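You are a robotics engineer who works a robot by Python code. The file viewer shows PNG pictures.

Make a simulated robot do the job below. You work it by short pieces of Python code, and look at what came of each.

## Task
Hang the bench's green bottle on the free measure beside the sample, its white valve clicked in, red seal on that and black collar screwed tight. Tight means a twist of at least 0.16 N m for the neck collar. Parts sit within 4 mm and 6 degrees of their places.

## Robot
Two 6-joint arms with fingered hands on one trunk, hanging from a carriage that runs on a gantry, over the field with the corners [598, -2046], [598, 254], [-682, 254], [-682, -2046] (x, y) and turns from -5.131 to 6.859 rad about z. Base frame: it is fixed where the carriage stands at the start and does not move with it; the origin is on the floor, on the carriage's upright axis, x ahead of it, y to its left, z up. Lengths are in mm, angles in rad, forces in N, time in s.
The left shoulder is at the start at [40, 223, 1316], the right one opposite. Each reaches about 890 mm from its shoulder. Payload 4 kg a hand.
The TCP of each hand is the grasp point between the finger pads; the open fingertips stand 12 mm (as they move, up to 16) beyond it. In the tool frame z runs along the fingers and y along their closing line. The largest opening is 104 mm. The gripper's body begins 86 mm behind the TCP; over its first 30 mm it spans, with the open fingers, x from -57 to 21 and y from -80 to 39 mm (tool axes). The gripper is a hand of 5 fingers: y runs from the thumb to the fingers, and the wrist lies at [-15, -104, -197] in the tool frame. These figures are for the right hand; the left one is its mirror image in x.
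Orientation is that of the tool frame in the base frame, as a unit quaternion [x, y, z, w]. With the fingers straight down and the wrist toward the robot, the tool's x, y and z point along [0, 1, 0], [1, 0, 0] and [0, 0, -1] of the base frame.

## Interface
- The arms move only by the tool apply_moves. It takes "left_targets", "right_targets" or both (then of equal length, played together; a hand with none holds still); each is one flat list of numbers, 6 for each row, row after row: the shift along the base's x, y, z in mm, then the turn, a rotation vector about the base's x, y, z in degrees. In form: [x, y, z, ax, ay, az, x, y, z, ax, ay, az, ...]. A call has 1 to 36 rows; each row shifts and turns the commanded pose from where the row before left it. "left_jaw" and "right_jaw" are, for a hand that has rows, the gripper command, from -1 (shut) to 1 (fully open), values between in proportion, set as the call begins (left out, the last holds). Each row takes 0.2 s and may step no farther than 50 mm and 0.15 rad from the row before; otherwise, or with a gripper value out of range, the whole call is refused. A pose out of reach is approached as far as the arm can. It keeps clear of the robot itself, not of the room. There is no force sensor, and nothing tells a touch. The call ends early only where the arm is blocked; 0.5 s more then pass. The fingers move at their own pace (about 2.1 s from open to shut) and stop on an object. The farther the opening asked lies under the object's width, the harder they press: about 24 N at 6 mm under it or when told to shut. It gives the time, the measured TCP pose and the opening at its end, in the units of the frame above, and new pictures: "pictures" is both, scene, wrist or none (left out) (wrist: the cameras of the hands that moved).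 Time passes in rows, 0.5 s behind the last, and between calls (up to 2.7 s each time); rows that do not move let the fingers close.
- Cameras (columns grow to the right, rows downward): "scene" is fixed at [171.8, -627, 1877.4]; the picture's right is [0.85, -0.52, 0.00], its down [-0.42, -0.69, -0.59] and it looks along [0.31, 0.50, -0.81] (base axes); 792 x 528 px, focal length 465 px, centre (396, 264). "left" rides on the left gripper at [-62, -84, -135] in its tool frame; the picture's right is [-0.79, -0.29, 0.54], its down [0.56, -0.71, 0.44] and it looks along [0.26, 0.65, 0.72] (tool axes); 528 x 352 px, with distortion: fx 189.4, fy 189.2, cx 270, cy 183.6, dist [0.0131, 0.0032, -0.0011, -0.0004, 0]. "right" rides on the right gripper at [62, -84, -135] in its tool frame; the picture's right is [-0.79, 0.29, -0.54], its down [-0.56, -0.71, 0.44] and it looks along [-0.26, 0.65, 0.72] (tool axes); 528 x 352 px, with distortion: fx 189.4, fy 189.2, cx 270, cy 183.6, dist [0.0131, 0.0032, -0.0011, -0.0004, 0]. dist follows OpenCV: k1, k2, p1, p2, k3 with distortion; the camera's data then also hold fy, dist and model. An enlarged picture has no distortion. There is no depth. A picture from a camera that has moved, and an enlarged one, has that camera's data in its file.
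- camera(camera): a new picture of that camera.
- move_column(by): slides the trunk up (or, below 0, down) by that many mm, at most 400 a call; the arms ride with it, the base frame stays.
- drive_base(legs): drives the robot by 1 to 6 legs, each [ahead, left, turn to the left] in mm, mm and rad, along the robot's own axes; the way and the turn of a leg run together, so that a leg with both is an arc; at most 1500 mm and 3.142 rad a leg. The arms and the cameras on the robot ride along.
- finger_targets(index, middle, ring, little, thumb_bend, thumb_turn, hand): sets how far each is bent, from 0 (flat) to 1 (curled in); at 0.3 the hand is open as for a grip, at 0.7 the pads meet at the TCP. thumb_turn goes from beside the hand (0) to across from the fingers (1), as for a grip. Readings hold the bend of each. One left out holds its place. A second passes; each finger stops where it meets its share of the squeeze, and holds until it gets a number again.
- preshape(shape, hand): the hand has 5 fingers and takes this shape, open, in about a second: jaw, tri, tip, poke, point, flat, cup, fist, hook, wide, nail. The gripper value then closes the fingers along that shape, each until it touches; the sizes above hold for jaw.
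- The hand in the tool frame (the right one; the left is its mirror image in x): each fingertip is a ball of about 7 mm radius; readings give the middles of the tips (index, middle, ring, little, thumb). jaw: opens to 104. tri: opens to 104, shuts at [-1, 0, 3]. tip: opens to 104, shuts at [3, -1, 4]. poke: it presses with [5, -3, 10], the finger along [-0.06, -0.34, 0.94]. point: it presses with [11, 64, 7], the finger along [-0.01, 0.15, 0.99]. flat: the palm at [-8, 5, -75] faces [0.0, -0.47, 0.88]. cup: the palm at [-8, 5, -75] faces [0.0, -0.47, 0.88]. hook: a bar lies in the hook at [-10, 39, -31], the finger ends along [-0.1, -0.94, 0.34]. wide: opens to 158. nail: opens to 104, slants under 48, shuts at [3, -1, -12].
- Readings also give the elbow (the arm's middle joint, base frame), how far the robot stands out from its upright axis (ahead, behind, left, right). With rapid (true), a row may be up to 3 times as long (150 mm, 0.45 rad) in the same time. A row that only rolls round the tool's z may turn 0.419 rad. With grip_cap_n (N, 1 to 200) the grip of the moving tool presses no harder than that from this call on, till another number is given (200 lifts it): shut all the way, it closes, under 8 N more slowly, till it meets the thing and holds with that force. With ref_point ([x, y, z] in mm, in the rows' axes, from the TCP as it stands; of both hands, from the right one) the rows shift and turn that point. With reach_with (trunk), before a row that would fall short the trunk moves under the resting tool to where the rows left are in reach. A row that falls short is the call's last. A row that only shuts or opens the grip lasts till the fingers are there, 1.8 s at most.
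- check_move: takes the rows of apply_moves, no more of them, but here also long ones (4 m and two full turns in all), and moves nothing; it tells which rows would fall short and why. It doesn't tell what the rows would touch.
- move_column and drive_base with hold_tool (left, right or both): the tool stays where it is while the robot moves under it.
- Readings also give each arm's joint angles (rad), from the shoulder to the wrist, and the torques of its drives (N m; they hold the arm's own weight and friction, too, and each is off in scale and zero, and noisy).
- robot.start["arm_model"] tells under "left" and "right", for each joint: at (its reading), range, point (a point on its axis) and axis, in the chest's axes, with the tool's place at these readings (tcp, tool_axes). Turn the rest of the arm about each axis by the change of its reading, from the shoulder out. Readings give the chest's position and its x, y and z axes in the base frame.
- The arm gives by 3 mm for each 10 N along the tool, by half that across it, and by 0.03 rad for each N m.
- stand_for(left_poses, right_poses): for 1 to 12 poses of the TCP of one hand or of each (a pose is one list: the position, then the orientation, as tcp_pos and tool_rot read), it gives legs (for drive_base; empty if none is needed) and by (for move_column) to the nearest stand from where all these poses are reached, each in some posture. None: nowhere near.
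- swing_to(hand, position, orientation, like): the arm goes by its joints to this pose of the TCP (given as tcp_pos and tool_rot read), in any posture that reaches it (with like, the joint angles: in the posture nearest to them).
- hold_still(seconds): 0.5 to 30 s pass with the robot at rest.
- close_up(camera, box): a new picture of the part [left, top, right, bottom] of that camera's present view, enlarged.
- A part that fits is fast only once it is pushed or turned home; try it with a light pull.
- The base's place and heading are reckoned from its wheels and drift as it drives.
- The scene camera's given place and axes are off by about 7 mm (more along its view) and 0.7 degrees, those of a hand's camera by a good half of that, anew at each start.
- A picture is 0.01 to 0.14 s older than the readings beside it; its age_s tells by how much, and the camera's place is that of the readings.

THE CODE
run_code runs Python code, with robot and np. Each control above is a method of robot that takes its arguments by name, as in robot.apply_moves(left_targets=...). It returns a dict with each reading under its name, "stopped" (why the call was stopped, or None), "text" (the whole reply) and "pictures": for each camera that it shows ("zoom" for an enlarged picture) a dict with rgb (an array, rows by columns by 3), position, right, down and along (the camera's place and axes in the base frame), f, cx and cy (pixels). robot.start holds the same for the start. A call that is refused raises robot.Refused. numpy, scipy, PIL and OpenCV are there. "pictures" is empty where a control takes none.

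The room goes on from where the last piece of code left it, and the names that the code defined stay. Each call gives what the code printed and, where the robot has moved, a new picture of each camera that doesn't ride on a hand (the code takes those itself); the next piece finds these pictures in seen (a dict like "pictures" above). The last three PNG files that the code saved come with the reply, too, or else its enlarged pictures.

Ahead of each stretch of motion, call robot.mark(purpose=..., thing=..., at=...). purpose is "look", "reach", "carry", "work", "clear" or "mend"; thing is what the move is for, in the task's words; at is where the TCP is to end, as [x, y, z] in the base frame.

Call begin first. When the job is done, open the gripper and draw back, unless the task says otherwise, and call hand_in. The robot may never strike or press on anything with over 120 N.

Request:
begin()

```text
The code runs in /workdir/runs/start0.
clock: 0.0
left_tcp_pos: [592.5, 423.6, 1232.5]
left_tool_rot: [0.707, 0.707, 0.0, 0.0]
left_opening: 103.4
left_shape: jaw
left_bend: [0.3, 0.3, 0.3, 0.3, 0.3, 0.98]
left_fingertips: [[-11.2, 58.0, 3.0], [9.9, 59.5, 4.7], [31.0, 60.1, -0.1], [54.3, 54.6, -17.7], [0.3, -58.7, 2.0]]
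left_joint angles: [0.983, 0.463, 0.0, 1.665, 0.48, -1.991, 0.047]
left_joint torques: [18.88, 4.57, -0.72, 5.81, -0.35, 0.94, 0.05]
left_elbow: [312.9, 379.6, 1169.5]
right_tcp_pos: [216.4, -314.2, 1339.2]
right_tool_rot: [0.707, 0.707, 0.001, 0.0]
right_opening: 103.4
right_shape: jaw
right_bend: [0.3, 0.3, 0.3, 0.3, 0.3, 0.98]
right_fingertips: [[10.4, 57.7, 3.0], [-10.8, 59.0, 3.5], [-31.7, 59.0, 0.5], [-55.0, 55.5, -18.0], [0.5, -59.7, 2.2]]
right_joint angles: [1.112, 1.656, 0.0, 2.353, -1.176, 1.84, -2.327]
right_joint torques: [2.23, 5.69, -0.04, -4.71, 0.01, -0.5, 0.07]
right_elbow: [25.3, -563.7, 1354.3]
trunk travel left (down, up): [-489.0, 311.0]
robot x, y, heading: [-1.6, -0.4, 0.004]
stands out: [668.0, 94.0, 487.0, 638.0]
chest position: [-0.2, -0.9, 1316.2]
chest axes: [[1.0, 0.0, 0.0], [0.0, 1.0, 0.0], [0.0, 0.0, 1.0]]
at 0 s; pictures: scene
```

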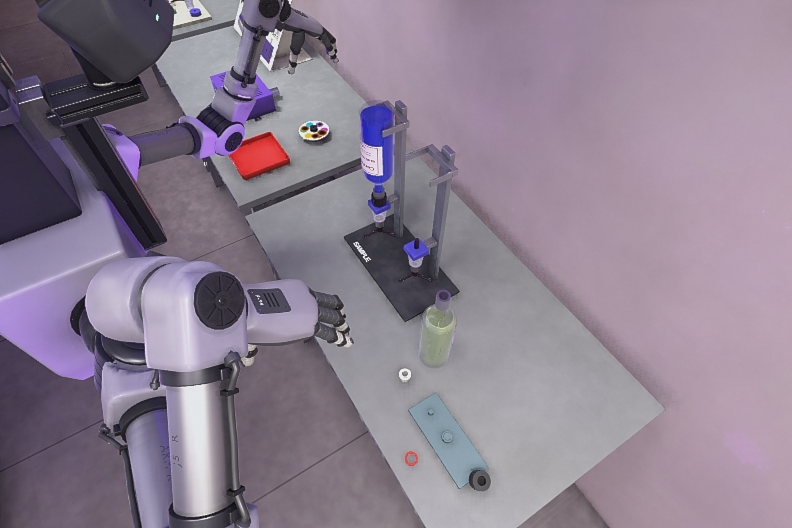

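```python
import numpy as np
from PIL import Image
print(robot.start.keys())
print(robot.start['arm_model'])
sc=robot.start['pictures']['scene']
print({k:v for k,v in sc.items() if k!='rgb'})
z1=robot.close_up(camera='scene',box=[330,90,490,250])
z2=robot.close_up(camera='scene',box=[340,180,480,320])
z3=robot.close_up(camera='scene',box=[370,280,510,500])
print(z1['text'])
for i,z in enumerate([z1,z2,z3]):
    print(z['pictures']['zoom']['rgb'].shape)
    Image.fromarray(z['pictures']['zoom']['rgb']).save(f'z{i}.png')
```

```text
dict_keys(['stopped', 'text', 'clock', 'left_tcp_pos', 'left_tool_rot', 'left_opening', 'left_shape', 'left_bend', 'left_fingertips', 'left_joint angles', 'left_joint torques', 'left_elbow', 'right_tcp_pos', 'right_tool_rot', 'right_opening', 'right_shape', 'right_bend', 'right_fingertips', 'right_joint angles', 'right_joint torques', 'right_elbow', 'trunk travel left (down, up)', 'robot x, y, heading', 'stands out', 'chest position', 'chest axes', 'pictures', 'arm_model'])
{'left': {'at': [0.98262, 0.46321, 0.0, 1.66557, 0.48049, -1.99194, 0.04643], 'range': [[-1.15192, 2.96706], [-0.40143, 2.56563], [0.0, 0.0], [0.03491, 2.51327], [-2.86234, 2.86234], [-2.00713, 2.00713], [-3.00197, 3.00197]], 'point': [[40.0, 152.4, 0.0], [40.0, 223.0, 0.0], [116.8, 269.1, -51.2], [312.9, 376.8, -145.6], [384.6, 386.1, -71.7], [488.1, 439.7, 113.9], [521.2, 439.7, 69.9]], 'axis': [[0.0, -1.0, 0.0], [0.5549, 0.0, 0.8319], [0.0, 0.0, 0.0], [0.3718, -0.8946, -0.248], [-0.4819, 0.0423, -0.8752], [-0.037, -0.9989, -0.0279], [-0.6019, 0.0, 0.7986]], 'slides': [False, False, False, False, False, False, False], 'tcp': [592.6, 424.7, -83.4], 'tool_axes': [[0.0, 1.0, 0.0], [1.0, 0.0, 0.0001], [0.0001, 0.0, -1.0]]}, 'right': {'at': [1.1109, 1.65614, 0.0, 2.35201, -1.17722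, 1.83888, -2.32705], 'range': [[-1.15192, 2.96706], [-0.40143, 2.56563], [0.0, 0.0], [0.03491, 2.51327], [-2.86234, 2.86234], [-2.00713, 2.00713], [-3.00197, 3.00197]], 'point': [[40.0, -152.3, 0.0], [40.0, -223.0, 0.0], [32.1, -325.9, 3.9], [27.1, -565.9, 40.2], [71.4, -517.9, 120.3], [112.6, -327.7, 221.0], [145.7, -327.7, 177.1]], 'axis': [[0.0, -1.0, 0.0], [-0.4438, 0.0, -0.8961], [0.0, 0.0, 0.0], [-0.8928, 0.0852, 0.4422], [0.369, 0.7016, 0.6097], [-0.581, 0.6861, -0.4379], [0.6018, -0.0001, -0.7987]], 'slides': [False, False, False, False, False, False, False], 'tcp': [217.0, -312.7, 23.7], 'tool_axes': [[0.0, 1.0, -0.0002], [1.0, 0.0, 0.0], [0.0, -0.0002, -1.0]]}}
{'position': array([ 171.8, -627. , 1877.4]), 'right': array([ 0.8515, -0.5244,  0.    ]), 'down': array([-0.4234, -0.6875, -0.5899]), 'along': array([ 0.3093,  0.5023, -0.8075]), 'f': 465.1, 'cx': 396.0, 'cy': 264.0, 'age_s': 0.03}
3.30 times; it has an f, cx and cy of its own
(528, 792, 3)
(528, 792, 3)
(528, 792, 3)
at 0 s; pictures: z0.png, z1.png, z2.png
```

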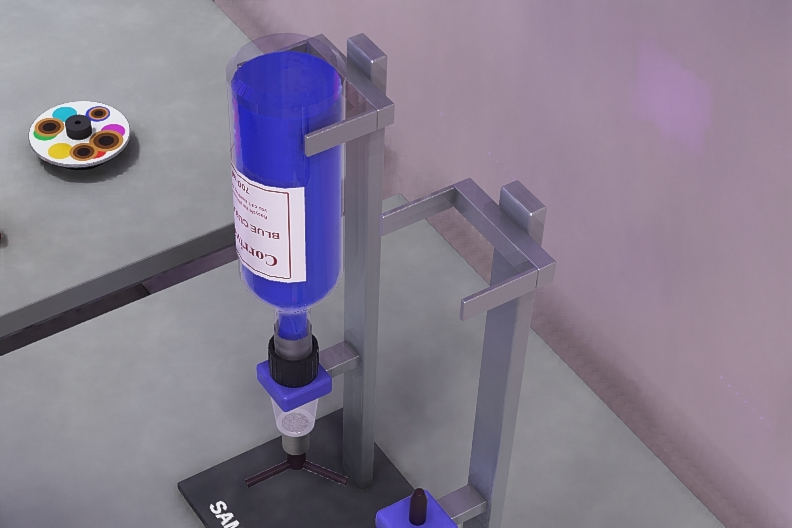

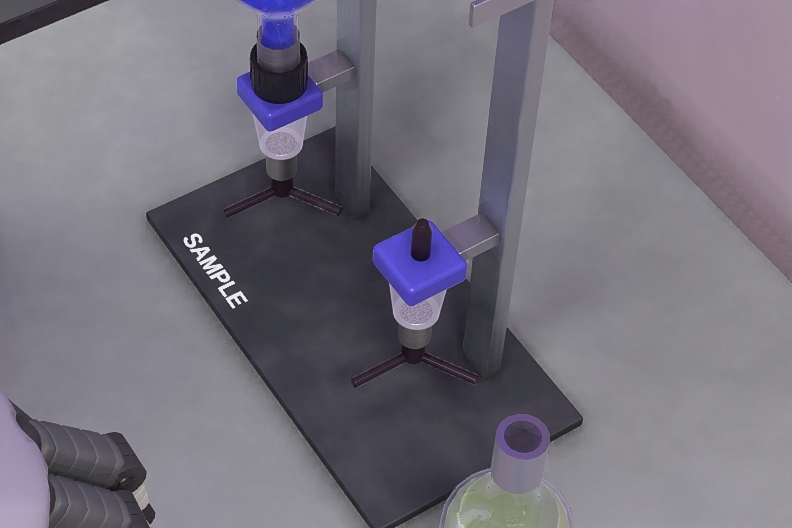

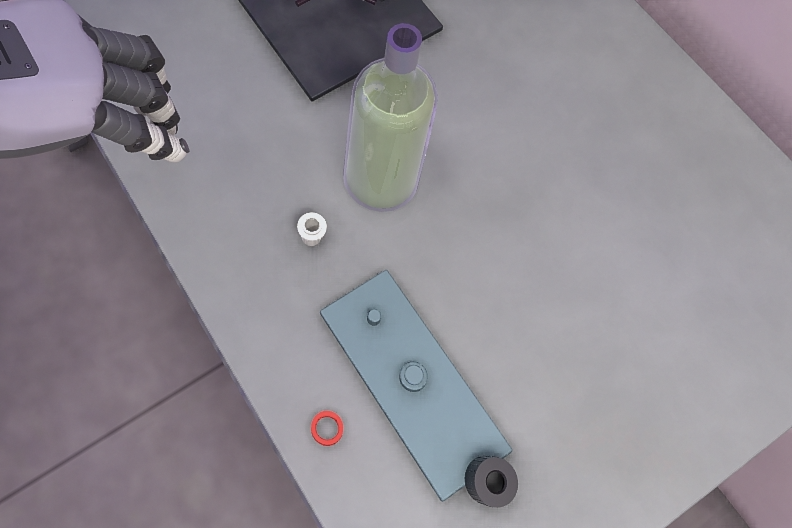

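```python
def zoom(cam,box,name=None):
    z=robot.close_up(camera=cam,box=box)['pictures']['zoom']
    if name: Image.fromarray(z['rgb']).save(name)
    return z
za=zoom('scene',[375,345,455,425],'z0.png')
zb=zoom('scene',[395,420,500,500],'z1.png')
zc=zoom('scene',[390,280,490,375],'z2.png')
```

```text
at 0 s; pictures: z0.png, z1.png, z2.png
```

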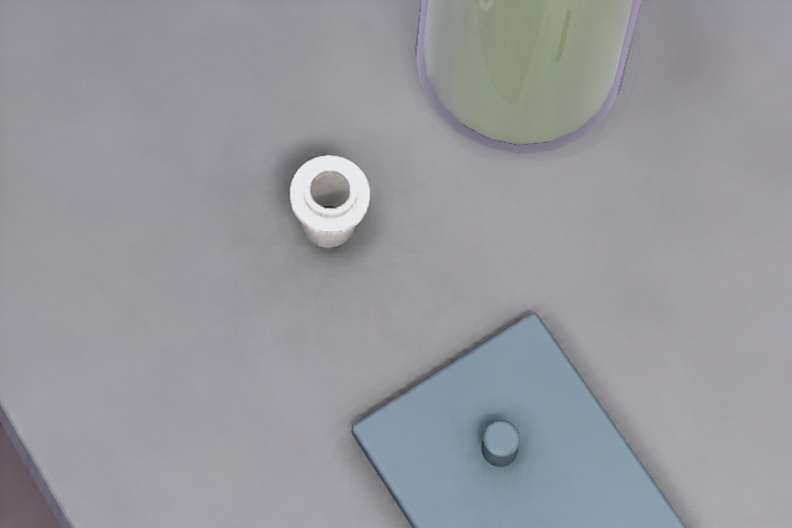

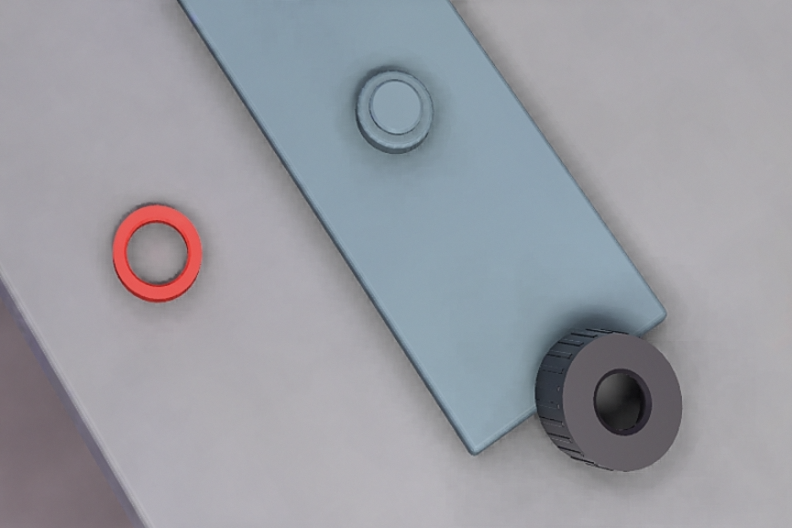

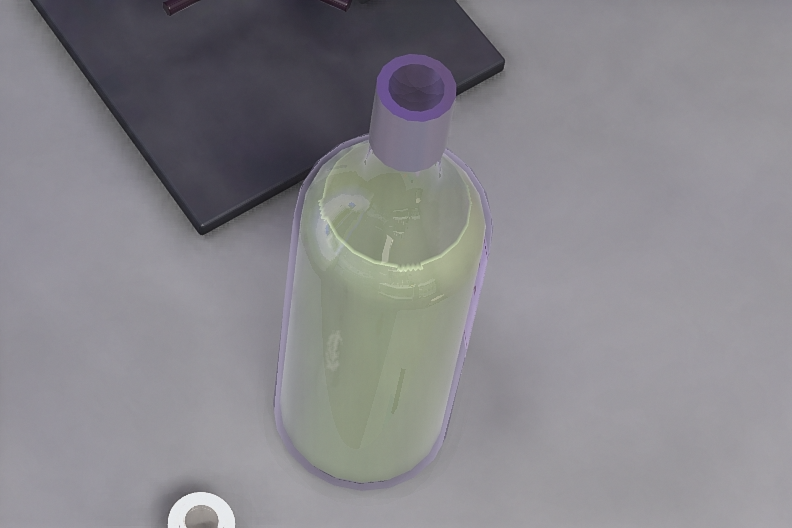

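```python
r=robot.camera(camera='right'); print(r['text']); Image.fromarray(r['pictures']['right']['rgb']).save('z0.png')
print({k:v for k,v in r['pictures']['right'].items() if k!='rgb'})
r=robot.camera(camera='left'); Image.fromarray(r['pictures']['left']['rgb']).save('z1.png')
zd=zoom('scene',[345,170,415,240],'z2.png')
```

```text
taken
{'position': array([ 132.2, -250.3, 1477.1]), 'right': array([ 0.2885, -0.7888,  0.5428]), 'down': array([-0.7064, -0.558 , -0.4354]), 'along': array([ 0.6463, -0.2579, -0.7182]), 'f': 189.4, 'cx': 270.0, 'cy': 183.6, 'fy': 189.2, 'dist': array([ 0.0131,  0.0032, -0.0011, -0.0004,  0.    ]), 'model': 'radial', 'age_s': 0.033}
at 0 s; pictures: z0.png, z1.png, z2.png
```

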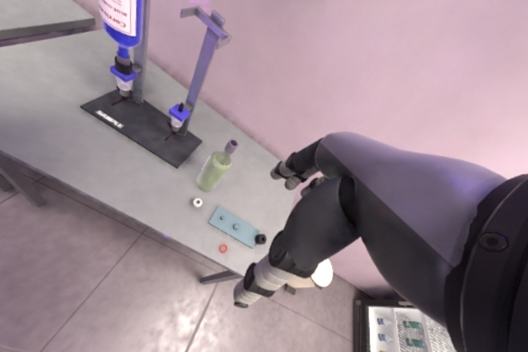

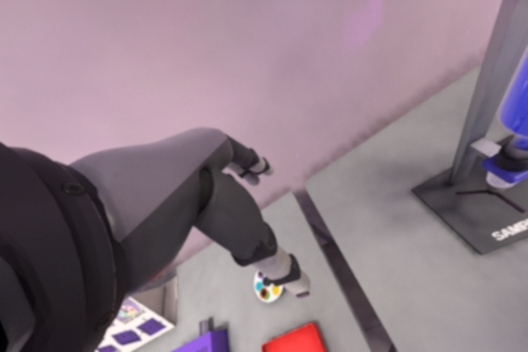

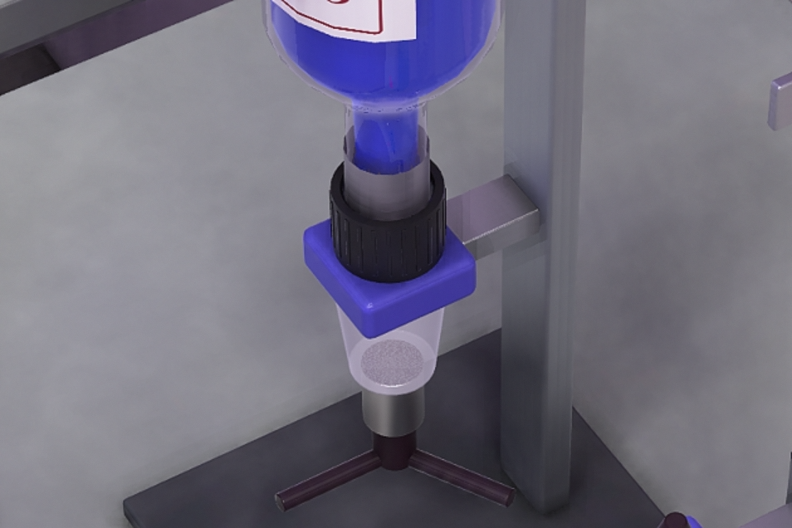

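```python
ra=zoom('right',[170,130,290,260],'z0.png')
rb=zoom('right',[70,0,250,170],'z1.png')
la=zoom('left',[380,0,528,260],'z2.png')
for z in (ra,rb,la): print({k:v for k,v in z.items() if k!='rgb'})
```

```text
{'position': array([ 132.2, -250.3, 1477.1]), 'right': array([ 0.2885, -0.7888,  0.5428]), 'down': array([-0.7064, -0.558 , -0.4354]), 'along': array([ 0.6463, -0.2579, -0.7182]), 'f': 516.1, 'cx': 372.4, 'cy': 145.8, 'age_s': 0.033}
{'position': array([ 132.2, -250.3, 1477.1]), 'right': array([ 0.2885, -0.7888,  0.5428]), 'down': array([-0.7064, -0.558 , -0.4354]), 'along': array([ 0.6463, -0.2579, -0.7182]), 'f': 400.7, 'cx': 492.2, 'cy': 381.9, 'age_s': 0.033}
{'position': array([ 509.2,  362.1, 1367.4]), 'right': array([-0.2887, -0.7898, -0.5412]), 'down': array([-0.7069,  0.557 , -0.4358]), 'along': array([ 0.6457,  0.2568, -0.7192]), 'f': 262.3, 'cx': 154.3, 'cy': 248.5, 'age_s': 0.025}
at 0 s; pictures: z0.png, z1.png, z2.png
```

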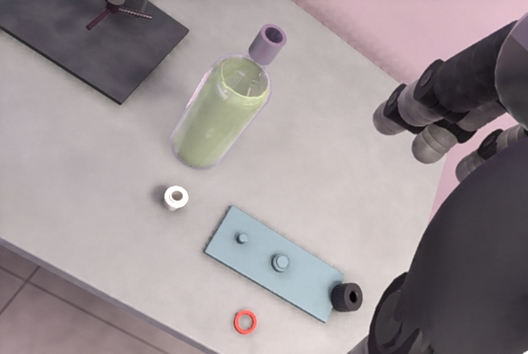

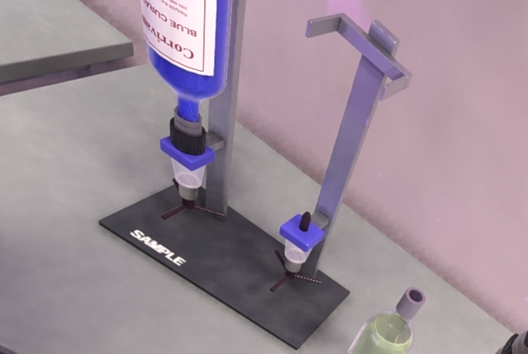

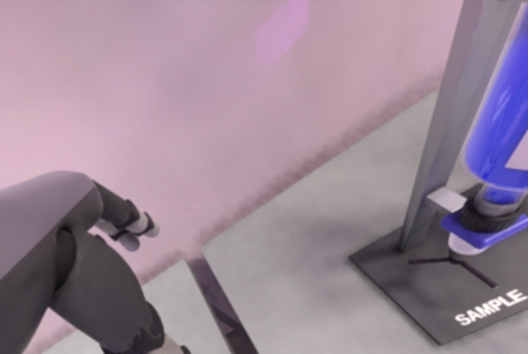

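```python
np.set_printoptions(precision=1,suppress=True,linewidth=160)
def ray(c,u,v):
    d=c['along']+c['right']*(u-c['cx'])/c['f']+c['down']*(v-c['cy'])/c.get('fy',c['f'])
    return np.array(c['position'],float),d/np.linalg.norm(d)
def tri(*obs):
    A=np.zeros((3,3));b=np.zeros(3);rs=[ray(*o) for o in obs]
    for p,d in rs:
        M=np.eye(3)-np.outer(d,d);A+=M;b+=M@p
    x=np.linalg.solve(A,b)
    return x,[round(float(np.linalg.norm(np.cross(x-p,d))),1) for p,d in rs]
def onz(c,u,v,z):
    p,d=ray(c,u,v);return p+d*(z-p[2])/d[2]
def proj(c,P):
    q=np.array(P,float)-c['position'];w=q@c['along']
    return np.array([c['cx']+c['f']*(q@c['right'])/w,c['cy']+c.get('fy',c['f'])*(q@c['down'])/w])
Z1,Z2,Z3=[z['pictures']['zoom'] for z in (z1,z2,z3)]
print(ra['rgb'].shape)
print('valve top',tri((za,330,188),(ra,177,195)))
print('seal',tri((zb,157,251),(ra,245.5,321.5)))
print('collar top',tri((zb,623,402),(ra,353,297)))
print('bottle top',tri((zc,416,87),(ra,273,35)))
print('plate c1',tri((za,533,313),(ra,232,206)))
print('plate c2',tri((za,353,429),(ra,205,250)))
print('plate c3',tri((zb,473,453),(ra,326,322)))
print('peg1',tri((za,501,438),(ra,242,237)))
print('peg2',tri((zb,396,106),(ra,282,261)))
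print('stand corner',tri((zc,201,227),(ra,121,101)))
print('stand corner2',tri((zc,504,62),(ra,189,30)))
print('stand corner3',tri((Z2,147,214),(rb,98,221)))
print('spike top',tri((Z2,423,221),(rb,307,213)))
print('fork tipL',tri((Z1,382,215),(rb,307,22)))
print('post top',tri((Z1,523,197),(rb,384,33)))
print('star tip',tri((Z2,354,383),(rb,271,290)),tri((Z2,477,379),(rb,321,282)))
print('blue corners',tri((Z2,374,254),(rb,280,228)),tri((Z2,411,290),(rb,307,244)),tri((Z2,466,262),(rb,323,231)))
```

```text
(354, 528, 3)
valve top (array([ 424.7, -263.7,  855.9]), [10.3, 10.3])
seal (array([ 344.1, -422.3,  813.2]), [10.7, 10.7])
collar top (array([ 438.6, -541.7,  838.9]), [9.3, 9.3])
bottle top (array([ 518.2, -247.6, 1090.7]), [6.9, 6.9])
plate c1 (array([ 467.1, -331.6,  827.2]), [9.5, 9.5])
plate c2 (array([ 393.7, -331.6,  824.1]), [11.7, 11.7])
plate c3 (array([ 396.2, -526.5,  814.6]), [10.5, 10.5])
peg1 (array([ 432.5, -363.5,  831.9]), [10.4, 10.4])
peg2 (array([ 433.5, -427.8,  829.7]), [10.3, 10.3])
stand corner (array([ 499.3, -141.7,  850.4]), [10.1, 10.1])
stand corner2 (array([ 667.4, -142.3,  848.5]), [7.8, 7.8])
stand corner3 (array([477.7, 143.9, 895.3]), [5.6, 5.6])
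spike top (array([ 573.3,  -67.3, 1045.1]), [5.1, 5.1])
fork tipL (array([ 567.3,  -20.8, 1257. ]), [1.3, 1.3])
post top (array([ 641.8,  -61.4, 1267.1]), [1.3, 1.3])
star tip (array([523.8, -69.6, 913.6]), [7.8, 7.8]) (array([ 595.7, -109.4,  911.3]), [7.0, 7.0])
blue corners (array([ 548.6,  -50.6, 1013.9]), [7.0, 7.0]) (array([ 552.5,  -88. , 1015.1]), [6.6, 6.6]) (array([ 594. ,  -87.2, 1013.7]), [6.1, 6.1])
at 0 s; pictures: none, as the robot has not moved
```

```python
from scipy.spatial.transform import Rotation as Rot
from PIL import ImageDraw
S0=robot.start
def tips(r,h):
    R=Rot.from_quat(r[h+'_tool_rot']).as_matrix()
    return np.array(r[h+'_tcp_pos'])+np.array(r[h+'_fingertips'])@R.T
def draw(c,pts,name,rad=None,scale=1):
    im=Image.fromarray(c['rgb']).resize((c['rgb'].shape[1]*scale,c['rgb'].shape[0]*scale),Image.BICUBIC);d=ImageDraw.Draw(im)
    for P in pts:
        u,v=(proj(c,P)+0.5)*scale
        d.line([u-3,v,u+3,v],fill=(255,0,0));d.line([u,v-3,u,v+3],fill=(255,0,0))
        if rad:
            rr=scale*rad*c['f']/((np.array(P)-c['position'])@c['along']);d.ellipse([u-rr,v-rr,u+rr,v+rr],outline=(0,255,0))
    im.save(name)
fa=zoom('scene',[230,280,365,370]);draw(fa,tips(S0,'right'),'z0.png',7)
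fb=zoom('scene',[270,15,360,80]);draw(fb,tips(S0,'left'),'z1.png',7)
fc=zoom('right',[200,150,380,320]);draw(fc,tips(S0,'right'),'z2.png',7,2)
```

```text
at 0 s; pictures: z0.png, z1.png, z2.png
```

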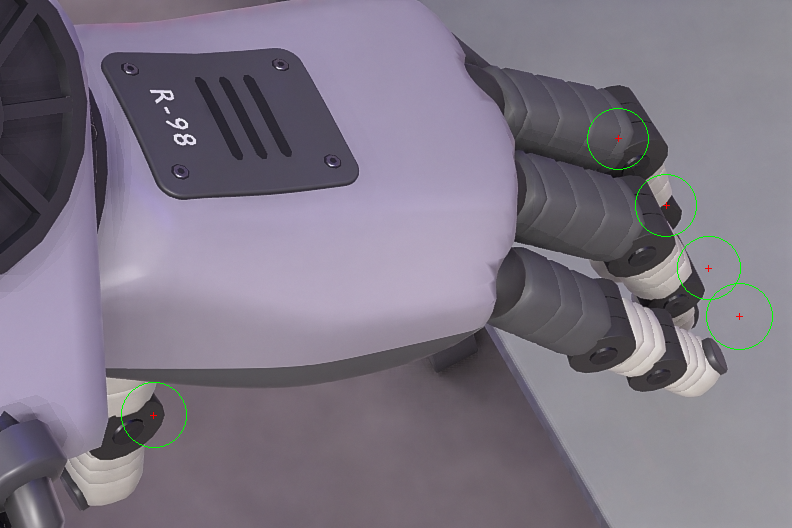

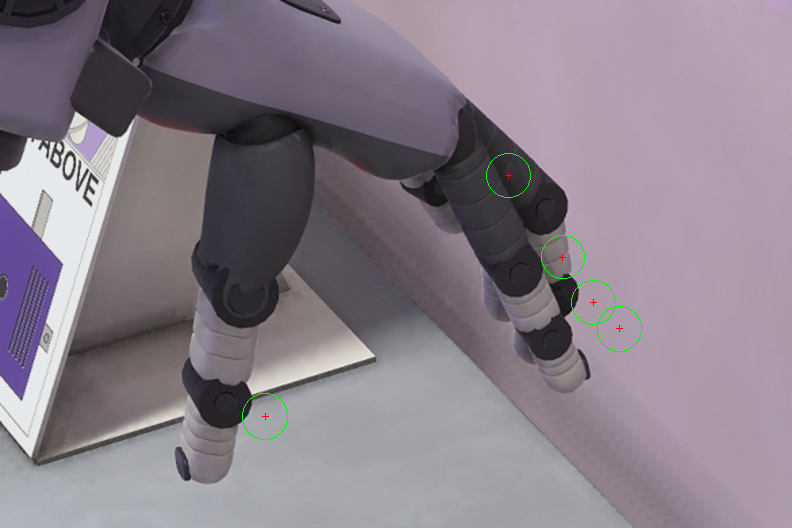

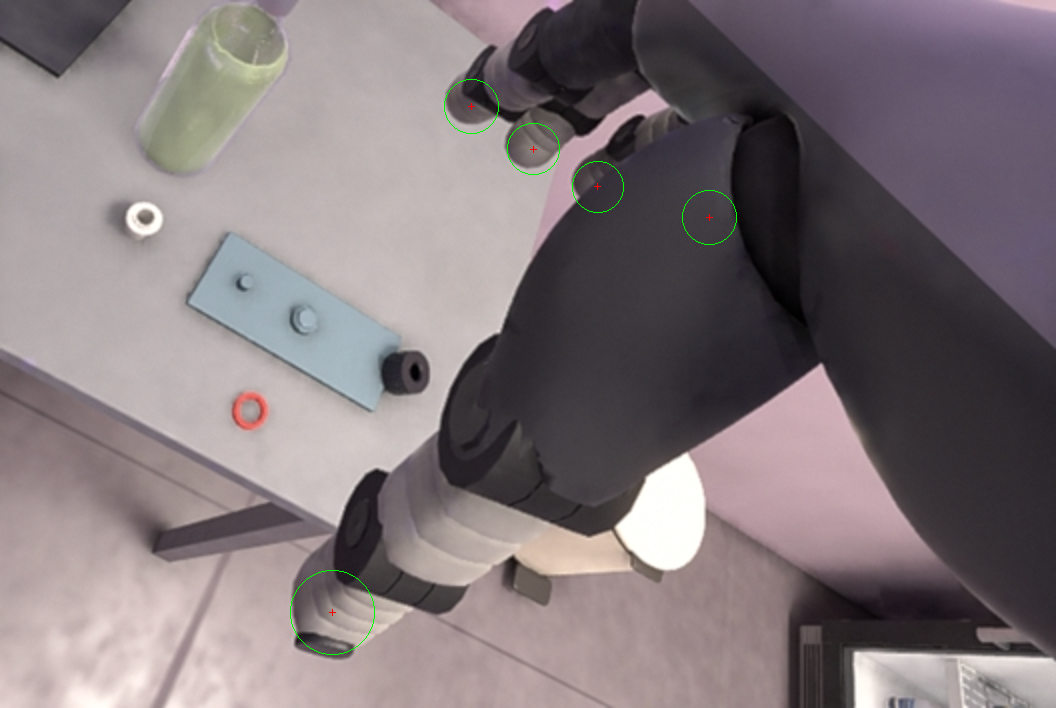

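```python
from scipy.optimize import least_squares
OBS=[]   # (camname, pic, pointname, u, v, sigma_px)
KNOWN={}
def add(cam,pic,sig=1.0,**kw):
    for k,(u,v) in kw.items(): OBS.append((cam,pic,k,u,v,sig))
CORR={'scene':np.zeros(6),'right':np.zeros(6),'left':np.zeros(6)}
def cor(cam,pic,x=None):
    x=CORR[cam] if x is None else x
    M=np.array([pic['right'],pic['down'],pic['along']],float).T
    U,_,Vt=np.linalg.svd(M);M=U@Vt
    M2=M@Rot.from_rotvec(np.radians(x[3:])).as_matrix()
    c=dict(pic);c['position']=np.array(pic['position'])+M@x[:3];c['right'],c['down'],c['along']=M2.T
    return c
tr,tl=tips(S0,'right'),tips(S0,'left')
KNOWN.update(rt=tr[4],rl=tr[3],ri=tr[0],rm=tr[1],lt=tl[4],li=tl[0])
add('scene',fa,3,rt=(107,473),rl=(693,367));add('scene',fb,3,lt=(207,461),li=(565,370))
add('right',fc,1.5,ri=(235.5,50),rm=(266,72),rt=(166,304))
add('scene',za,1.5,valve=(330,188),pc1=(533,313),pc2=(353,429),peg1=(501,438))
add('scene',zb,1.5,seal=(157,251),collar=(623,402),pc3=(473,453),peg2=(396,106),pc4=(666,316))
add('scene',zc,1.5,btop=(416,87),sc1=(201,227),sc2=(504,62))
add('scene',Z2,1.5,sc3=(147,214),spike=(423,221),st1=(354,383),st2=(477,379),bl1=(374,254),bl3=(466,262))
add('scene',Z1,2,post=(523,197))
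add('right',ra,0.8,valve=(177,195),seal=(245.5,321.5),collar=(353,297),btop=(273,35),pc1=(232,206),pc2=(205,250),pc3=(326,322),peg1=(242,237),peg2=(282,261),sc1=(121,101),sc2=(189,30))
add('right',rb,1,sc3=(98,221),spike=(307,213),post=(384,33),st1=(271,290),st2=(321,282),bl1=(280,228),bl3=(323,231))
add('left',la,1.5,sc3=(443,343))
LEVEL=[['pc1','pc2','pc3','pc4'],['sc1','sc2','sc3'],['st1','st2']]
PT={}
def solve(verbose=True):
    names=sorted({o[2] for o in OBS if o[2] not in KNOWN})
    x0=[CORR['scene'],CORR['right'],CORR['left']]
    for n in names:
        ob=[(cor(o[0],o[1]),o[3],o[4]) for o in OBS if o[2]==n]
        x0.append(PT[n] if n in PT else (tri(*ob)[0] if len(ob)>1 else onz(*ob[0],850)))
    x0=np.concatenate(x0)
    def res(x,det=False):
        C={'scene':x[:6],'right':x[6:12],'left':x[12:18]};P=dict(zip(names,x[18:].reshape(-1,3)));P.update(KNOWN)
        cache={};r=[]
        for cam,pic,n,u,v,s in OBS:
            if id(pic) not in cache: cache[id(pic)]=cor(cam,pic,C[cam])
            r.append((proj(cache[id(pic)],P[n])-[u,v])/s)
        if det: return r
        r+= [C['scene']/[7,7,12,.7,.7,.7],C['right']/[2,2,3,.4,.4,.4],C['left']/[2,2,3,.4,.4,.4]]
        for g in LEVEL:
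            z=np.array([P[n][2] for n in g]);r.append((z-z.mean())/0.3)
        return np.concatenate(r)
    s=least_squares(res,x0,loss='soft_l1',f_scale=2,x_scale='jac');x=s.x
    CORR['scene'],CORR['right'],CORR['left']=x[:6],x[6:12],x[12:18]
    PT.update(dict(zip(names,x[18:].reshape(-1,3))))
    if verbose:
        for k in CORR: print(k,np.round(CORR[k],2).tolist())
        for n in names: print(n,PT[n])
        for o,r in zip(OBS,res(x,True)):
            if np.abs(r).max()>2: print('big',o[0],o[2],r*o[5])
solve()
```

```text
scene [2.11, -4.92, 5.79, 0.47, 0.65, 0.17]
right [0.74, 0.59, -0.7, -0.01, -0.31, -0.09]
left [0.13, 1.4, -1.51, -0.48, 0.23, 0.42]
bl1 [583.4 -26.3 977.2]
bl3 [627.5 -68.  982.8]
btop [ 538.7 -240.8 1075.2]
collar [ 449.3 -539.   832.4]
pc1 [ 483.8 -326.1  809.4]
pc2 [ 406.5 -326.8  809.4]
pc3 [ 405.5 -523.5  809.4]
pc4 [ 483.6 -524.1  809.4]
peg1 [ 446.3 -359.2  817.9]
peg2 [ 445.8 -424.6  819. ]
post [ 671.3  -46.4 1254.8]
sc1 [ 526.4 -125.4  812.3]
sc2 [ 702.6 -126.6  812.3]
sc3 [527.2 210.5 812.3]
seal [ 354.  -418.4  807. ]
spike [ 606.8  -46.4 1014.9]
st1 [555.8 -47.3 873.7]
st2 [630.1 -90.2 873.7]
valve [ 441.3 -256.5  835.5]
at 0 s; pictures: none, as the robot has not moved
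```

```python
def mmpp(cam,pic,P):
    c=cor(cam,pic);return ((np.array(P)-c['position'])@c['along'])/c['f']
print('valve',mmpp('scene',za,PT['valve']),'seal',mmpp('scene',zb,PT['seal']),'collar',mmpp('scene',zb,PT['collar']),'btop',mmpp('scene',zc,PT['btop']))
def big(c,box,name,s=4):
    im=Image.fromarray(c['rgb']).crop(box);im=im.resize((im.width*s,im.height*s),Image.BICUBIC);im.save(name)
zv=zoom('scene',[387,363,423,387],'z0.png');print(zv['f'])
zk=zoom('scene',[453,462,507,498],'z1.png');print(zk['f'])
zs=zoom('scene',[385,225,460,275],'z2.png');print(zs['f'])
```

```text
valve 0.35936597600406445 seal 0.3311719685742925 collar 0.314832185139142 btop 0.3675376486402433
7442.0
6821.8
4911.7
at 0 s; pictures: z0.png, z1.png, z2.png
```

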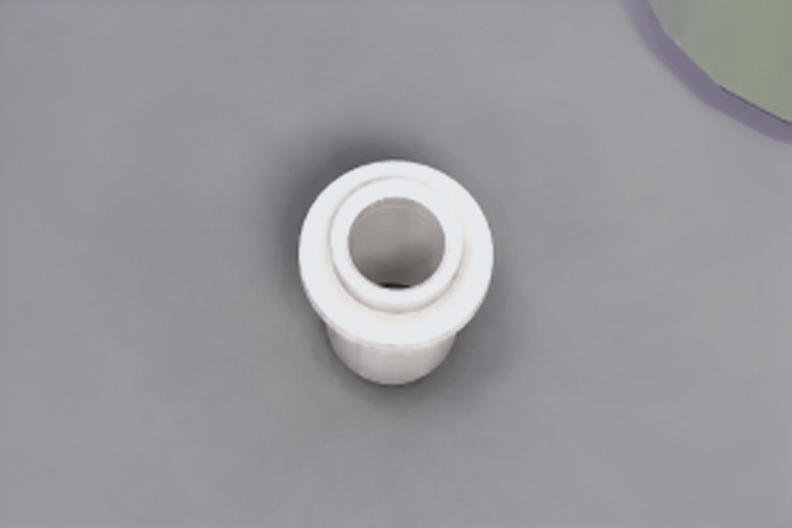

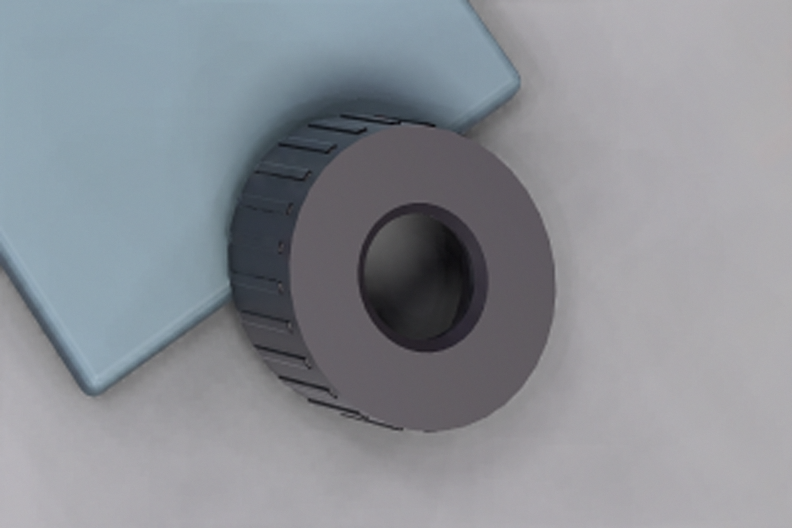

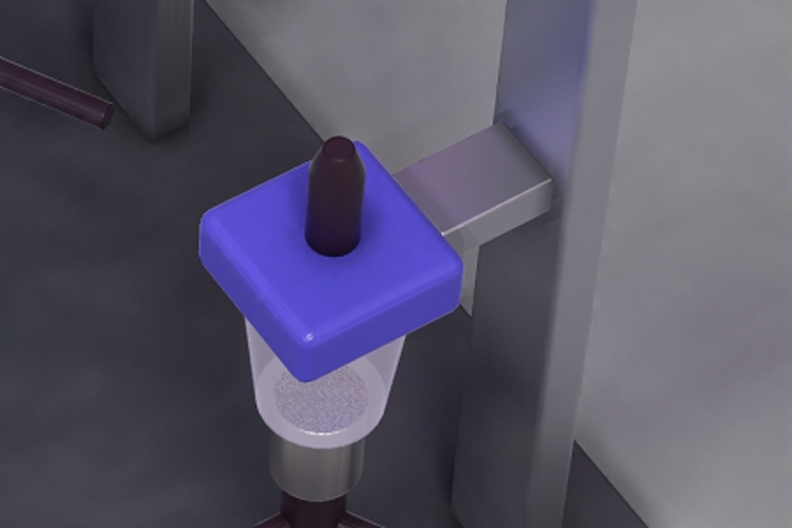

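```python
from scipy.ndimage import map_coordinates, gaussian_filter
def basis(n):
    n=np.array(n,float);n/=np.linalg.norm(n);a=np.array([1.,0,0]) if abs(n[0])<0.9 else np.array([0,1.,0]);a-=n*(a@n);a/=np.linalg.norm(a);return a,np.cross(n,a),n
def circ(C,n,r,N=72):
    a,b,n=basis(n);t=np.linspace(0,2*np.pi,N,endpoint=False)
    return np.array(C)+r*(np.outer(np.cos(t),a)+np.outer(np.sin(t),b))
def projs(c,P):
    q=np.atleast_2d(P)-c['position'];w=q@c['along']
    return np.stack([c['cx']+c['f']*(q@c['right'])/w,c['cy']+c.get('fy',c['f'])*(q@c['down'])/w],1)
def overlay(c,curves,name,scale=1,pts=()):
    im=Image.fromarray(c['rgb']).resize((c['rgb'].shape[1]*scale,c['rgb'].shape[0]*scale),Image.BICUBIC);d=ImageDraw.Draw(im)
    for cv in curves:
        for u,v in (projs(c,cv)+0.5)*scale: d.ellipse([u-.8,v-.8,u+.8,v+.8],fill=(0,255,0))
    for P in pts:
        u,v=(proj(c,P)+0.5)*scale;d.line([u-4,v,u+4,v],fill=(255,0,0));d.line([u,v-4,u,v+4],fill=(255,0,0))
    im.save(name)
def cdist(c,C,n,r,uv):
    # distance in plane, scaled to mm, of pixel rays from a circle
    out=[]
    n=np.array(n,float)/np.linalg.norm(n)
    for u,v in uv:
        p,d=ray(c,u,v);X=p+d*((np.array(C)-p)@n)/(d@n);out.append(np.linalg.norm(X-C)-r)
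    return np.array(out)
K=cor('scene',zk)
top=[(290,262),(555,292),(413,125),(428,432),(330,161),(520,392),(508,165),(328,387)]
bot=[(229,255),(243,190),(280,137),(245,333),(283,387),(340,114)]
def f(x):
    C=onz(K,x[0],x[1],832.4);n=np.array([x[2],x[3],1]);n/=np.linalg.norm(n)
    return np.r_[cdist(K,C,n,x[4],top),cdist(K,C-n*x[5],n,x[4]+0.3,bot)]
s=least_squares(f,[422,278,-0.1,-0.3,22,20]);print(np.round(s.x,3).tolist(),np.round(s.fun,2).tolist())
C=onz(K,*s.x[:2],832.4);n=np.array([*s.x[2:4],1]);n/=np.linalg.norm(n);print(C,n.tolist(),np.degrees(np.arccos(n[2])),'bottom',C-n*s.x[5],circ(C-n*s.x[5],n,s.x[4])[:,2].min())
overlay(K,[circ(C,n,s.x[4]),circ(C-n*s.x[5],n,s.x[4]+.3),circ(C,n,10.5)],'z0.png')
V=cor('scene',zv);m=mmpp('scene',zv,PT['valve']);print('valve mm/px',m,'flange',195*m,'stub',131*m,'bore',97*m,'shank',134*m)
for z in (803,):print(onz(V,397,243,835.5),[onz(V,396,253,zz) for zz in (829,831,833)],[onz(V,392,322,zz) for zz in (800,803,806)])
B=cor('scene',zc);print('neck',80*0.3675,'bore',55*.3675)
bt=PT['btop']
overlay(B,[circ(bt,[0,0,1],14.5),circ(bt-[0,0,32],[0,0,1],14.5),circ([bt[0],bt[1],806],[0,0,1],40),circ([bt[0],bt[1],970],[0,0,1],40)],'z1.png')
Sp=cor('scene',zs);m=mmpp('scene',zs,PT['spike']);print('spike',55*m,'tip',30*m,onz(Sp,337,149,1015),[onz(Sp,333,236,zz) for zz in (978,981,984)])
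```

```text
[422.508, 278.268, 0.026, -0.354, 19.981, 23.63] [-0.16, -0.05, -0.1, -0.33, 0.05, 0.12, 0.12, 0.32, -0.09, -0.07, 0.26, -0.05, 0.12, -0.15]
[ 449.2 -539.   832.4] [0.02469741296674575, -0.3339115301009611, 0.942280811572848] 19.561814147366437 bottom [ 448.6 -531.1  810.1] 803.4450331191372
valve mm/px 0.1482372578792364 flange 28.906265286451095 stub 19.419080782179968 bore 14.37901401428593 shank 19.863792555817675
[ 441.2 -257.   835.5] [array([ 441.8, -255.9,  829. ]), array([ 441.3, -256.6,  831. ]), array([ 440.8, -257.3,  833. ])] [array([ 442.6, -254.8,  800. ]), array([ 441.9, -255.9,  803. ]), array([ 441.1, -256.9,  806. ])]
neck 29.4 bore 20.2125
spike 12.519581283235146 tip 6.828862518128261 [ 605.6  -47.  1015. ] [array([608.5, -43.8, 978. ]), array([607.1, -45.7, 981. ]), array([605.6, -47.6, 984. ])]
at 0 s; pictures: z0.png, z1.png
```

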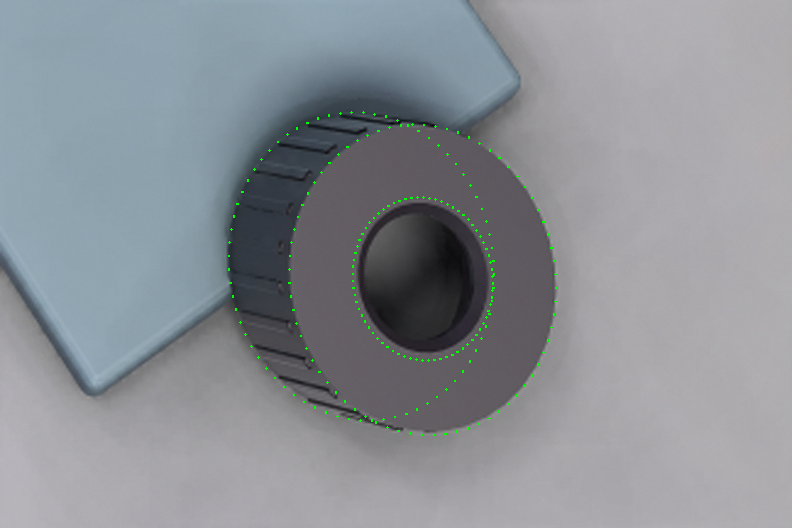

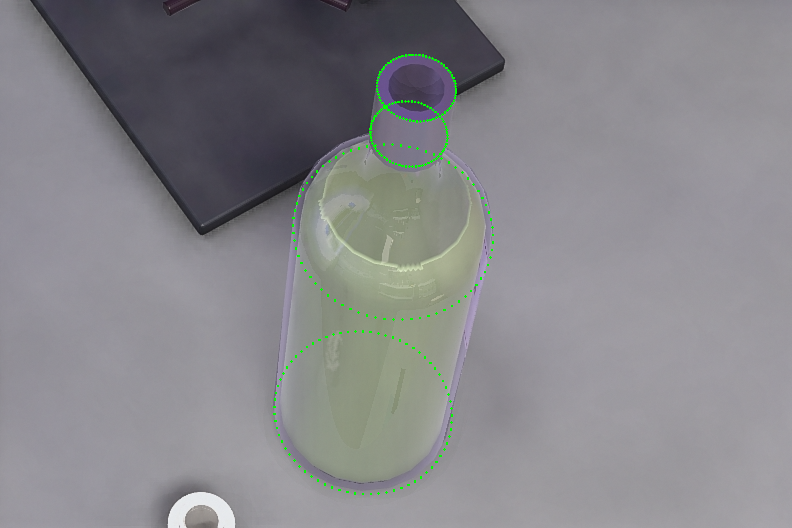

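```python
AM=S0['arm_model']
def rotm(a,t):
    a=np.array(a);K=np.array([[0,-a[2],a[1]],[a[2],0,-a[0]],[-a[1],a[0],0]]);return np.eye(3)+np.sin(t)*K+(1-np.cos(t))*K@K
JI=[0,1,3,4,5,6]
MD={}
for h in AM:
    m=AM[h];MD[h]=dict(at=np.array(m['at'])[JI],rng=np.array(m['range'])[JI],pt=np.array(m['point'])[JI],ax=np.array([np.array(m['axis'][i])/np.linalg.norm(m['axis'][i]) for i in JI]),tcp=np.array(m['tcp']),R=np.array(m['tool_axes']).T)
def fk(h,q,full=False):
    m=MD[h];R=np.eye(3);t=np.zeros(3);P=[];A=[]
    for i in range(6):
        P.append(R@m['pt'][i]+t);A.append(R@m['ax'][i])
        Ri=rotm(m['ax'][i],q[i]-m['at'][i]);t=t+R@(m['pt'][i]-Ri@m['pt'][i]);R=R@Ri
    p=R@m['tcp']+t;Rt=R@m['R']
    return (p,Rt,np.array(P),np.array(A)) if full else (p,Rt)
def ik(h,p,R,q0,it=60,clip=True):
    q=np.array(q0,float);m=MD[h]
    for k in range(it):
        pp,RR,P,A=fk(h,q,True)
        e=np.r_[(p-pp)/300,Rot.from_matrix(R@RR.T).as_rotvec()]
        if np.linalg.norm(e)<1e-4: break
        J=np.r_[np.cross(A,pp-P).T/300,A.T]
        dq=J.T@np.linalg.solve(J@J.T+1e-4*np.eye(6),e);dq*=min(1,0.4/np.abs(dq).max())
        q+=dq
        if clip:q=np.clip(q,m['rng'][:,0],m['rng'][:,1])
    return q,np.linalg.norm(e)<2e-3
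def margin(h,q): r=MD[h]['rng'];return np.minimum(q-r[:,0],r[:,1]-q).min()
def allik(h,p,R,N=30):
    rs=np.random.RandomState(0);out=[];r=MD[h]['rng']
    for k in range(N):
        q,ok=ik(h,p,R,rs.uniform(r[:,0],r[:,1]))
        if ok and not any(np.abs(q-o).max()<0.05 for o in out): out.append(q)
    return out
def Rz(d): return Rot.from_euler('z',d,degrees=True).as_matrix()
RD=np.array([[0,1,0],[1,0,0],[0,0,-1.]]).T
def down(yaw): return Rz(yaw)@RD          # yaw = direction thumb->fingers
def sideL(az,inv=False):                  # az = heading of tool z; index up
    z=np.array([np.cos(np.radians(az)),np.sin(np.radians(az)),0]);x=np.array([0,0,1. if inv else -1.]);return np.array([x,np.cross(z,x),z]).T
def toc(st,p,R):
    Rb=Rz(st[3]);return Rb.T@(np.array(p)-st[:3]),Rb.T@R
np.set_printoptions(precision=2)
st=np.array([0,-230,1200,0.])
for az in (-70,-55,-37,-20):
    print('L grasp',az,[q for q in allik('left',*toc(st,[538.7,-240.8,900],sideL(az)))])
for az in (-20,0,20,37):
    print('L hang',az,[q for q in allik('left',*toc(st,[606.5,-46.5,1180],sideL(az,True)))])
for yaw in range(-120,200,30):
    print('R top',yaw,[q for q in allik('right',*toc(st,[538.7,-240.8,1078],down(yaw)),15)])
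```

```text
L grasp -70 []
L grasp -55 []
L grasp -37 []
L grasp -20 []
L hang -20 [array([ 0.59,  0.45,  2.1 ,  1.41, -1.12, -1.87]), array([ 0.63,  0.46,  1.68, -1.53,  1.11,  0.83])]
L hang 0 [array([ 0.54,  0.09,  2.27,  0.73, -1.27, -1.73]), array([ 0.56,  0.44,  1.94, -2.03,  0.95,  1.26])]
L hang 20 [array([ 0.55, -0.39,  2.26,  0.08, -1.31, -1.92]), array([ 0.56,  0.25,  2.14, -2.66,  1.09,  1.57])]
L hang 37 []
R top -120 []
R top -90 []
R top -60 []
R top -30 []
R top 0 []
R top 30 []
R top 60 []
R top 90 []
R top 120 []
R top 150 []
R top 180 []
at 0 s; pictures: none, as the robot has not moved
```

```python
for st in ([0,-230,1316,0],[100,-230,1316,0],[100,-230,1400,0]):
  st=np.array(st,float);print(st)
  for az in (-70,-55,-37,-20):
    print(' L grasp',az,[q for q in allik('left',*toc(st,[538.7,-240.8,900],sideL(az)),12)])
  for yaw in range(-120,200,30):
    print(' R top',yaw,[q for q in allik('right',*toc(st,[538.7,-240.8,1078],down(yaw)),12)])
```

```text
[   0. -230. 1316.    0.]
 L grasp -70 [array([-0.02, -0.23,  1.58,  1.36, -0.58, -0.02])]
 L grasp -55 [array([-0.11, -0.35,  1.63,  1.37, -0.34, -0.16])]
 L grasp -37 []
 L grasp -20 []
 R top -120 []
 R top -90 []
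 R top -60 []
 R top -30 []
 R top 0 []
 R top 30 []
 R top 60 []
 R top 90 []
 R top 120 []
 R top 150 []
 R top 180 []
[ 100. -230. 1316.    0.]
 L grasp -70 [array([-0.31, -0.28,  1.84,  1.37, -0.65, -0.08])]
 L grasp -55 []
 L grasp -37 []
 L grasp -20 []
 R top -120 []
 R top -90 []
 R top -60 []
 R top -30 []
 R top 0 []
 R top 30 []
 R top 60 []
 R top 90 []
 R top 120 []
 R top 150 []
 R top 180 []
[ 100. -230. 1400.    0.]
 L grasp -70 [array([-0.19, -0.14,  1.46,  1.87, -0.63, -0.53])]
 L grasp -55 [array([-0.26, -0.2 ,  1.43,  2.28, -0.48, -0.98])]
 L grasp -37 []
 L grasp -20 []
 R top -120 []
 R top -90 []
 R top -60 []
 R top -30 []
 R top 0 []
 R top 30 []
 R top 60 [array([ 0.25, -0.25,  1.98, -2.83,  1.87,  2.26])]
 R top 90 []
 R top 120 []
 R top 150 []
 R top 180 []
at 0 s; pictures: none, as the robot has not moved
```

```python
def fkb(h,Q):
    m=MD[h];n=len(Q);R=np.tile(np.eye(3),(n,1,1));t=np.zeros((n,3));P=[];A=[]
    for i in range(6):
        P.append(R@m['pt'][i]+t);A.append(R@m['ax'][i])
        a=m['ax'][i];K=np.array([[0,-a[2],a[1]],[a[2],0,-a[0]],[-a[1],a[0],0]]);th=(Q[:,i]-m['at'][i])[:,None,None]
        Ri=np.eye(3)+np.sin(th)*K+(1-np.cos(th))*(K@K)
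        t=t+np.einsum('nij,nj->ni',R,m['pt'][i]-Ri@m['pt'][i]);R=R@Ri
    return R@m['tcp']+t,R@m['R'],np.stack(P,1),np.stack(A,1)
def ikb(h,p,R,Q,it=40):
    Q=Q.copy();r=MD[h]['rng']
    for k in range(it):
        pp,RR,P,A=fkb(h,Q)
        e=np.c_[(p-pp)/300,Rot.from_matrix(R@RR.transpose(0,2,1)).as_rotvec()]
        J=np.concatenate([np.cross(A,pp[:,None]-P)/300,A],2).transpose(0,2,1)
        dq=np.einsum('nji,nj->ni',J,np.linalg.solve(J@J.transpose(0,2,1)+2e-4*np.eye(6),e[...,None])[...,0])
        dq*=np.minimum(1,0.5/(np.abs(dq).max(1)+1e-9))[:,None]
        Q+=dq
        Q[:,[3,5]]=(Q[:,[3,5]]+np.pi)%(2*np.pi)-np.pi
        Q[:,2]=np.clip(Q[:,2],0.02,2.9)
    ok=np.linalg.norm(e,axis=1)<3e-3
    mg=np.minimum(Q-r[:,0],r[:,1]-Q).min(1)
    return Q,np.where(ok,mg,-9)
SEEDS=np.array([[0.4,0.3,1.5,a,b,c] for a in (0,1.6,-1.6,3.0) for b in (1.2,-1.2) for c in (0,)])
def best(h,poses):
    n=len(poses);p=np.repeat([a for a,b in poses],len(SEEDS),0);R=np.repeat([b for a,b in poses],len(SEEDS),0)
    Q,mg=ikb(h,p,R,np.tile(SEEDS,(n,1)));return Q.reshape(n,-1,6),mg.reshape(n,-1)
import time;t0=time.time()
yaws=np.arange(-180,180,15)
print(yaws)
for dz in (-150,-250,-350,-450):
  for dx in (300,400,500,600):
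    for dy in (0,-100,-200,-300):
        Q,mg=best('right',[(np.array([dx,dy,dz]),down(y)) for y in yaws])
        s=''
        for q,m in zip(Q,mg):
            a=(m[q[:,4]>0]>0.03).any();b=(m[q[:,4]<0]>0.03).any();s+='B' if a and b else '+' if a else '-' if b else '.'
        print(dz,dx,dy,s)
print(time.time()-t0)
```

```text
[-180 -165 -150 -135 -120 -105  -90  -75  -60  -45  -30  -15    0   15   30   45   60   75   90  105  120  135  150  165]
-150 300 0 ........................
-150 300 -100 ........................
-150 300 -200 ...............+.++++...
-150 300 -300 ...................BB+..
-150 400 0 ........................
-150 400 -100 ........................
-150 400 -200 .................++.....
-150 400 -300 ............++.BBBB.....
-150 500 0 ........................
-150 500 -100 ........................
-150 500 -200 ........................
-150 500 -300 ............+.++++......
-150 600 0 ................+++.....
-150 600 -100 ..............B+++......
-150 600 -200 ..........---.+++.......
-150 600 -300 ........-----++++.......
-250 300 0 ........................
-250 300 -100 ........................
-250 300 -200 ................+++++...
-250 300 -300 ...................BB+..
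-250 400 0 ........................
-250 400 -100 ........................
-250 400 -200 .............+.++++.....
-250 400 -300 ........--.+++.BBBB+....
-250 500 0 ................+.......
-250 500 -100 ..............+++.......
-250 500 -200 ............--++++......
-250 500 -300 ........---BB-BBBB......
-250 600 0 ................++B++...
-250 600 -100 ..........+...BBB++.....
-250 600 -200 ........++B---BBB++.....
-250 600 -300 .......------BBBB++.....
-350 300 0 ........................
-350 300 -100 ...............+++......
-350 300 -200 ...............+B+++....
-350 300 -300 ..................BBB...
-350 400 0 .................+......
-350 400 -100 ..............++++......
-350 400 -200 .........++..--BBB+.....
-350 400 -300 ......-----BBB-BBBB+....
-350 500 0 ................++++....
-350 500 -100 ..............++B++.....
-350 500 -200 .......++++.--BBBB+.....
-350 500 -300 ......--B--BB-BBBB+.....
-350 600 0 ................+BBB-...
-350 600 -100 ......+..+++..BBBBBB+...
-350 600 -200 .....--BBBB--BBBBBB++...
-350 600 -300 .....--BB----BBBBBB+-...
-450 300 0 .................+++....
-450 300 -100 ..............++++++....
-450 300 -200 .........++..-BBBBB+....
-450 300 -300 .....--B----BB-BBBBB+...
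-450 400 0 .................+++....
-450 400 -100 ..............++BB++....
-450 400 -200 ......+++++.--BBBBB+....
-450 400 -300 .....--BB---B-BBBBBB....
-450 500 0 ................++++++..
-450 500 -100 ..............+BBBBB+...
-450 500 -200 ......+++++--BBBBBB++...
-450 500 -300 .....-BBB----BBBBBB++...
-450 600 0 ................BBB.....
-450 600 -100 ......++++++.-BBBBBB....
-450 600 -200 ....+BBBBBB--BBBBBB-....
-450 600 -300 ....BBBBB----BBBBBB.....
6.92332911491394
at 0 s; pictures: none, as the robot has not moved
```

```python
zf=zoom('scene',[395,135,485,195],'z0.png')
rf=zoom('right',[165,0,240,50]);big(rf,(0,0,528,352),'z1.png',2)
zg=zoom('scene',[345,92,435,152],'z2.png')
print(rf['rgb'].shape)
```

```text
(354, 528, 3)
at 0 s; pictures: z0.png, z1.png, z2.png
```

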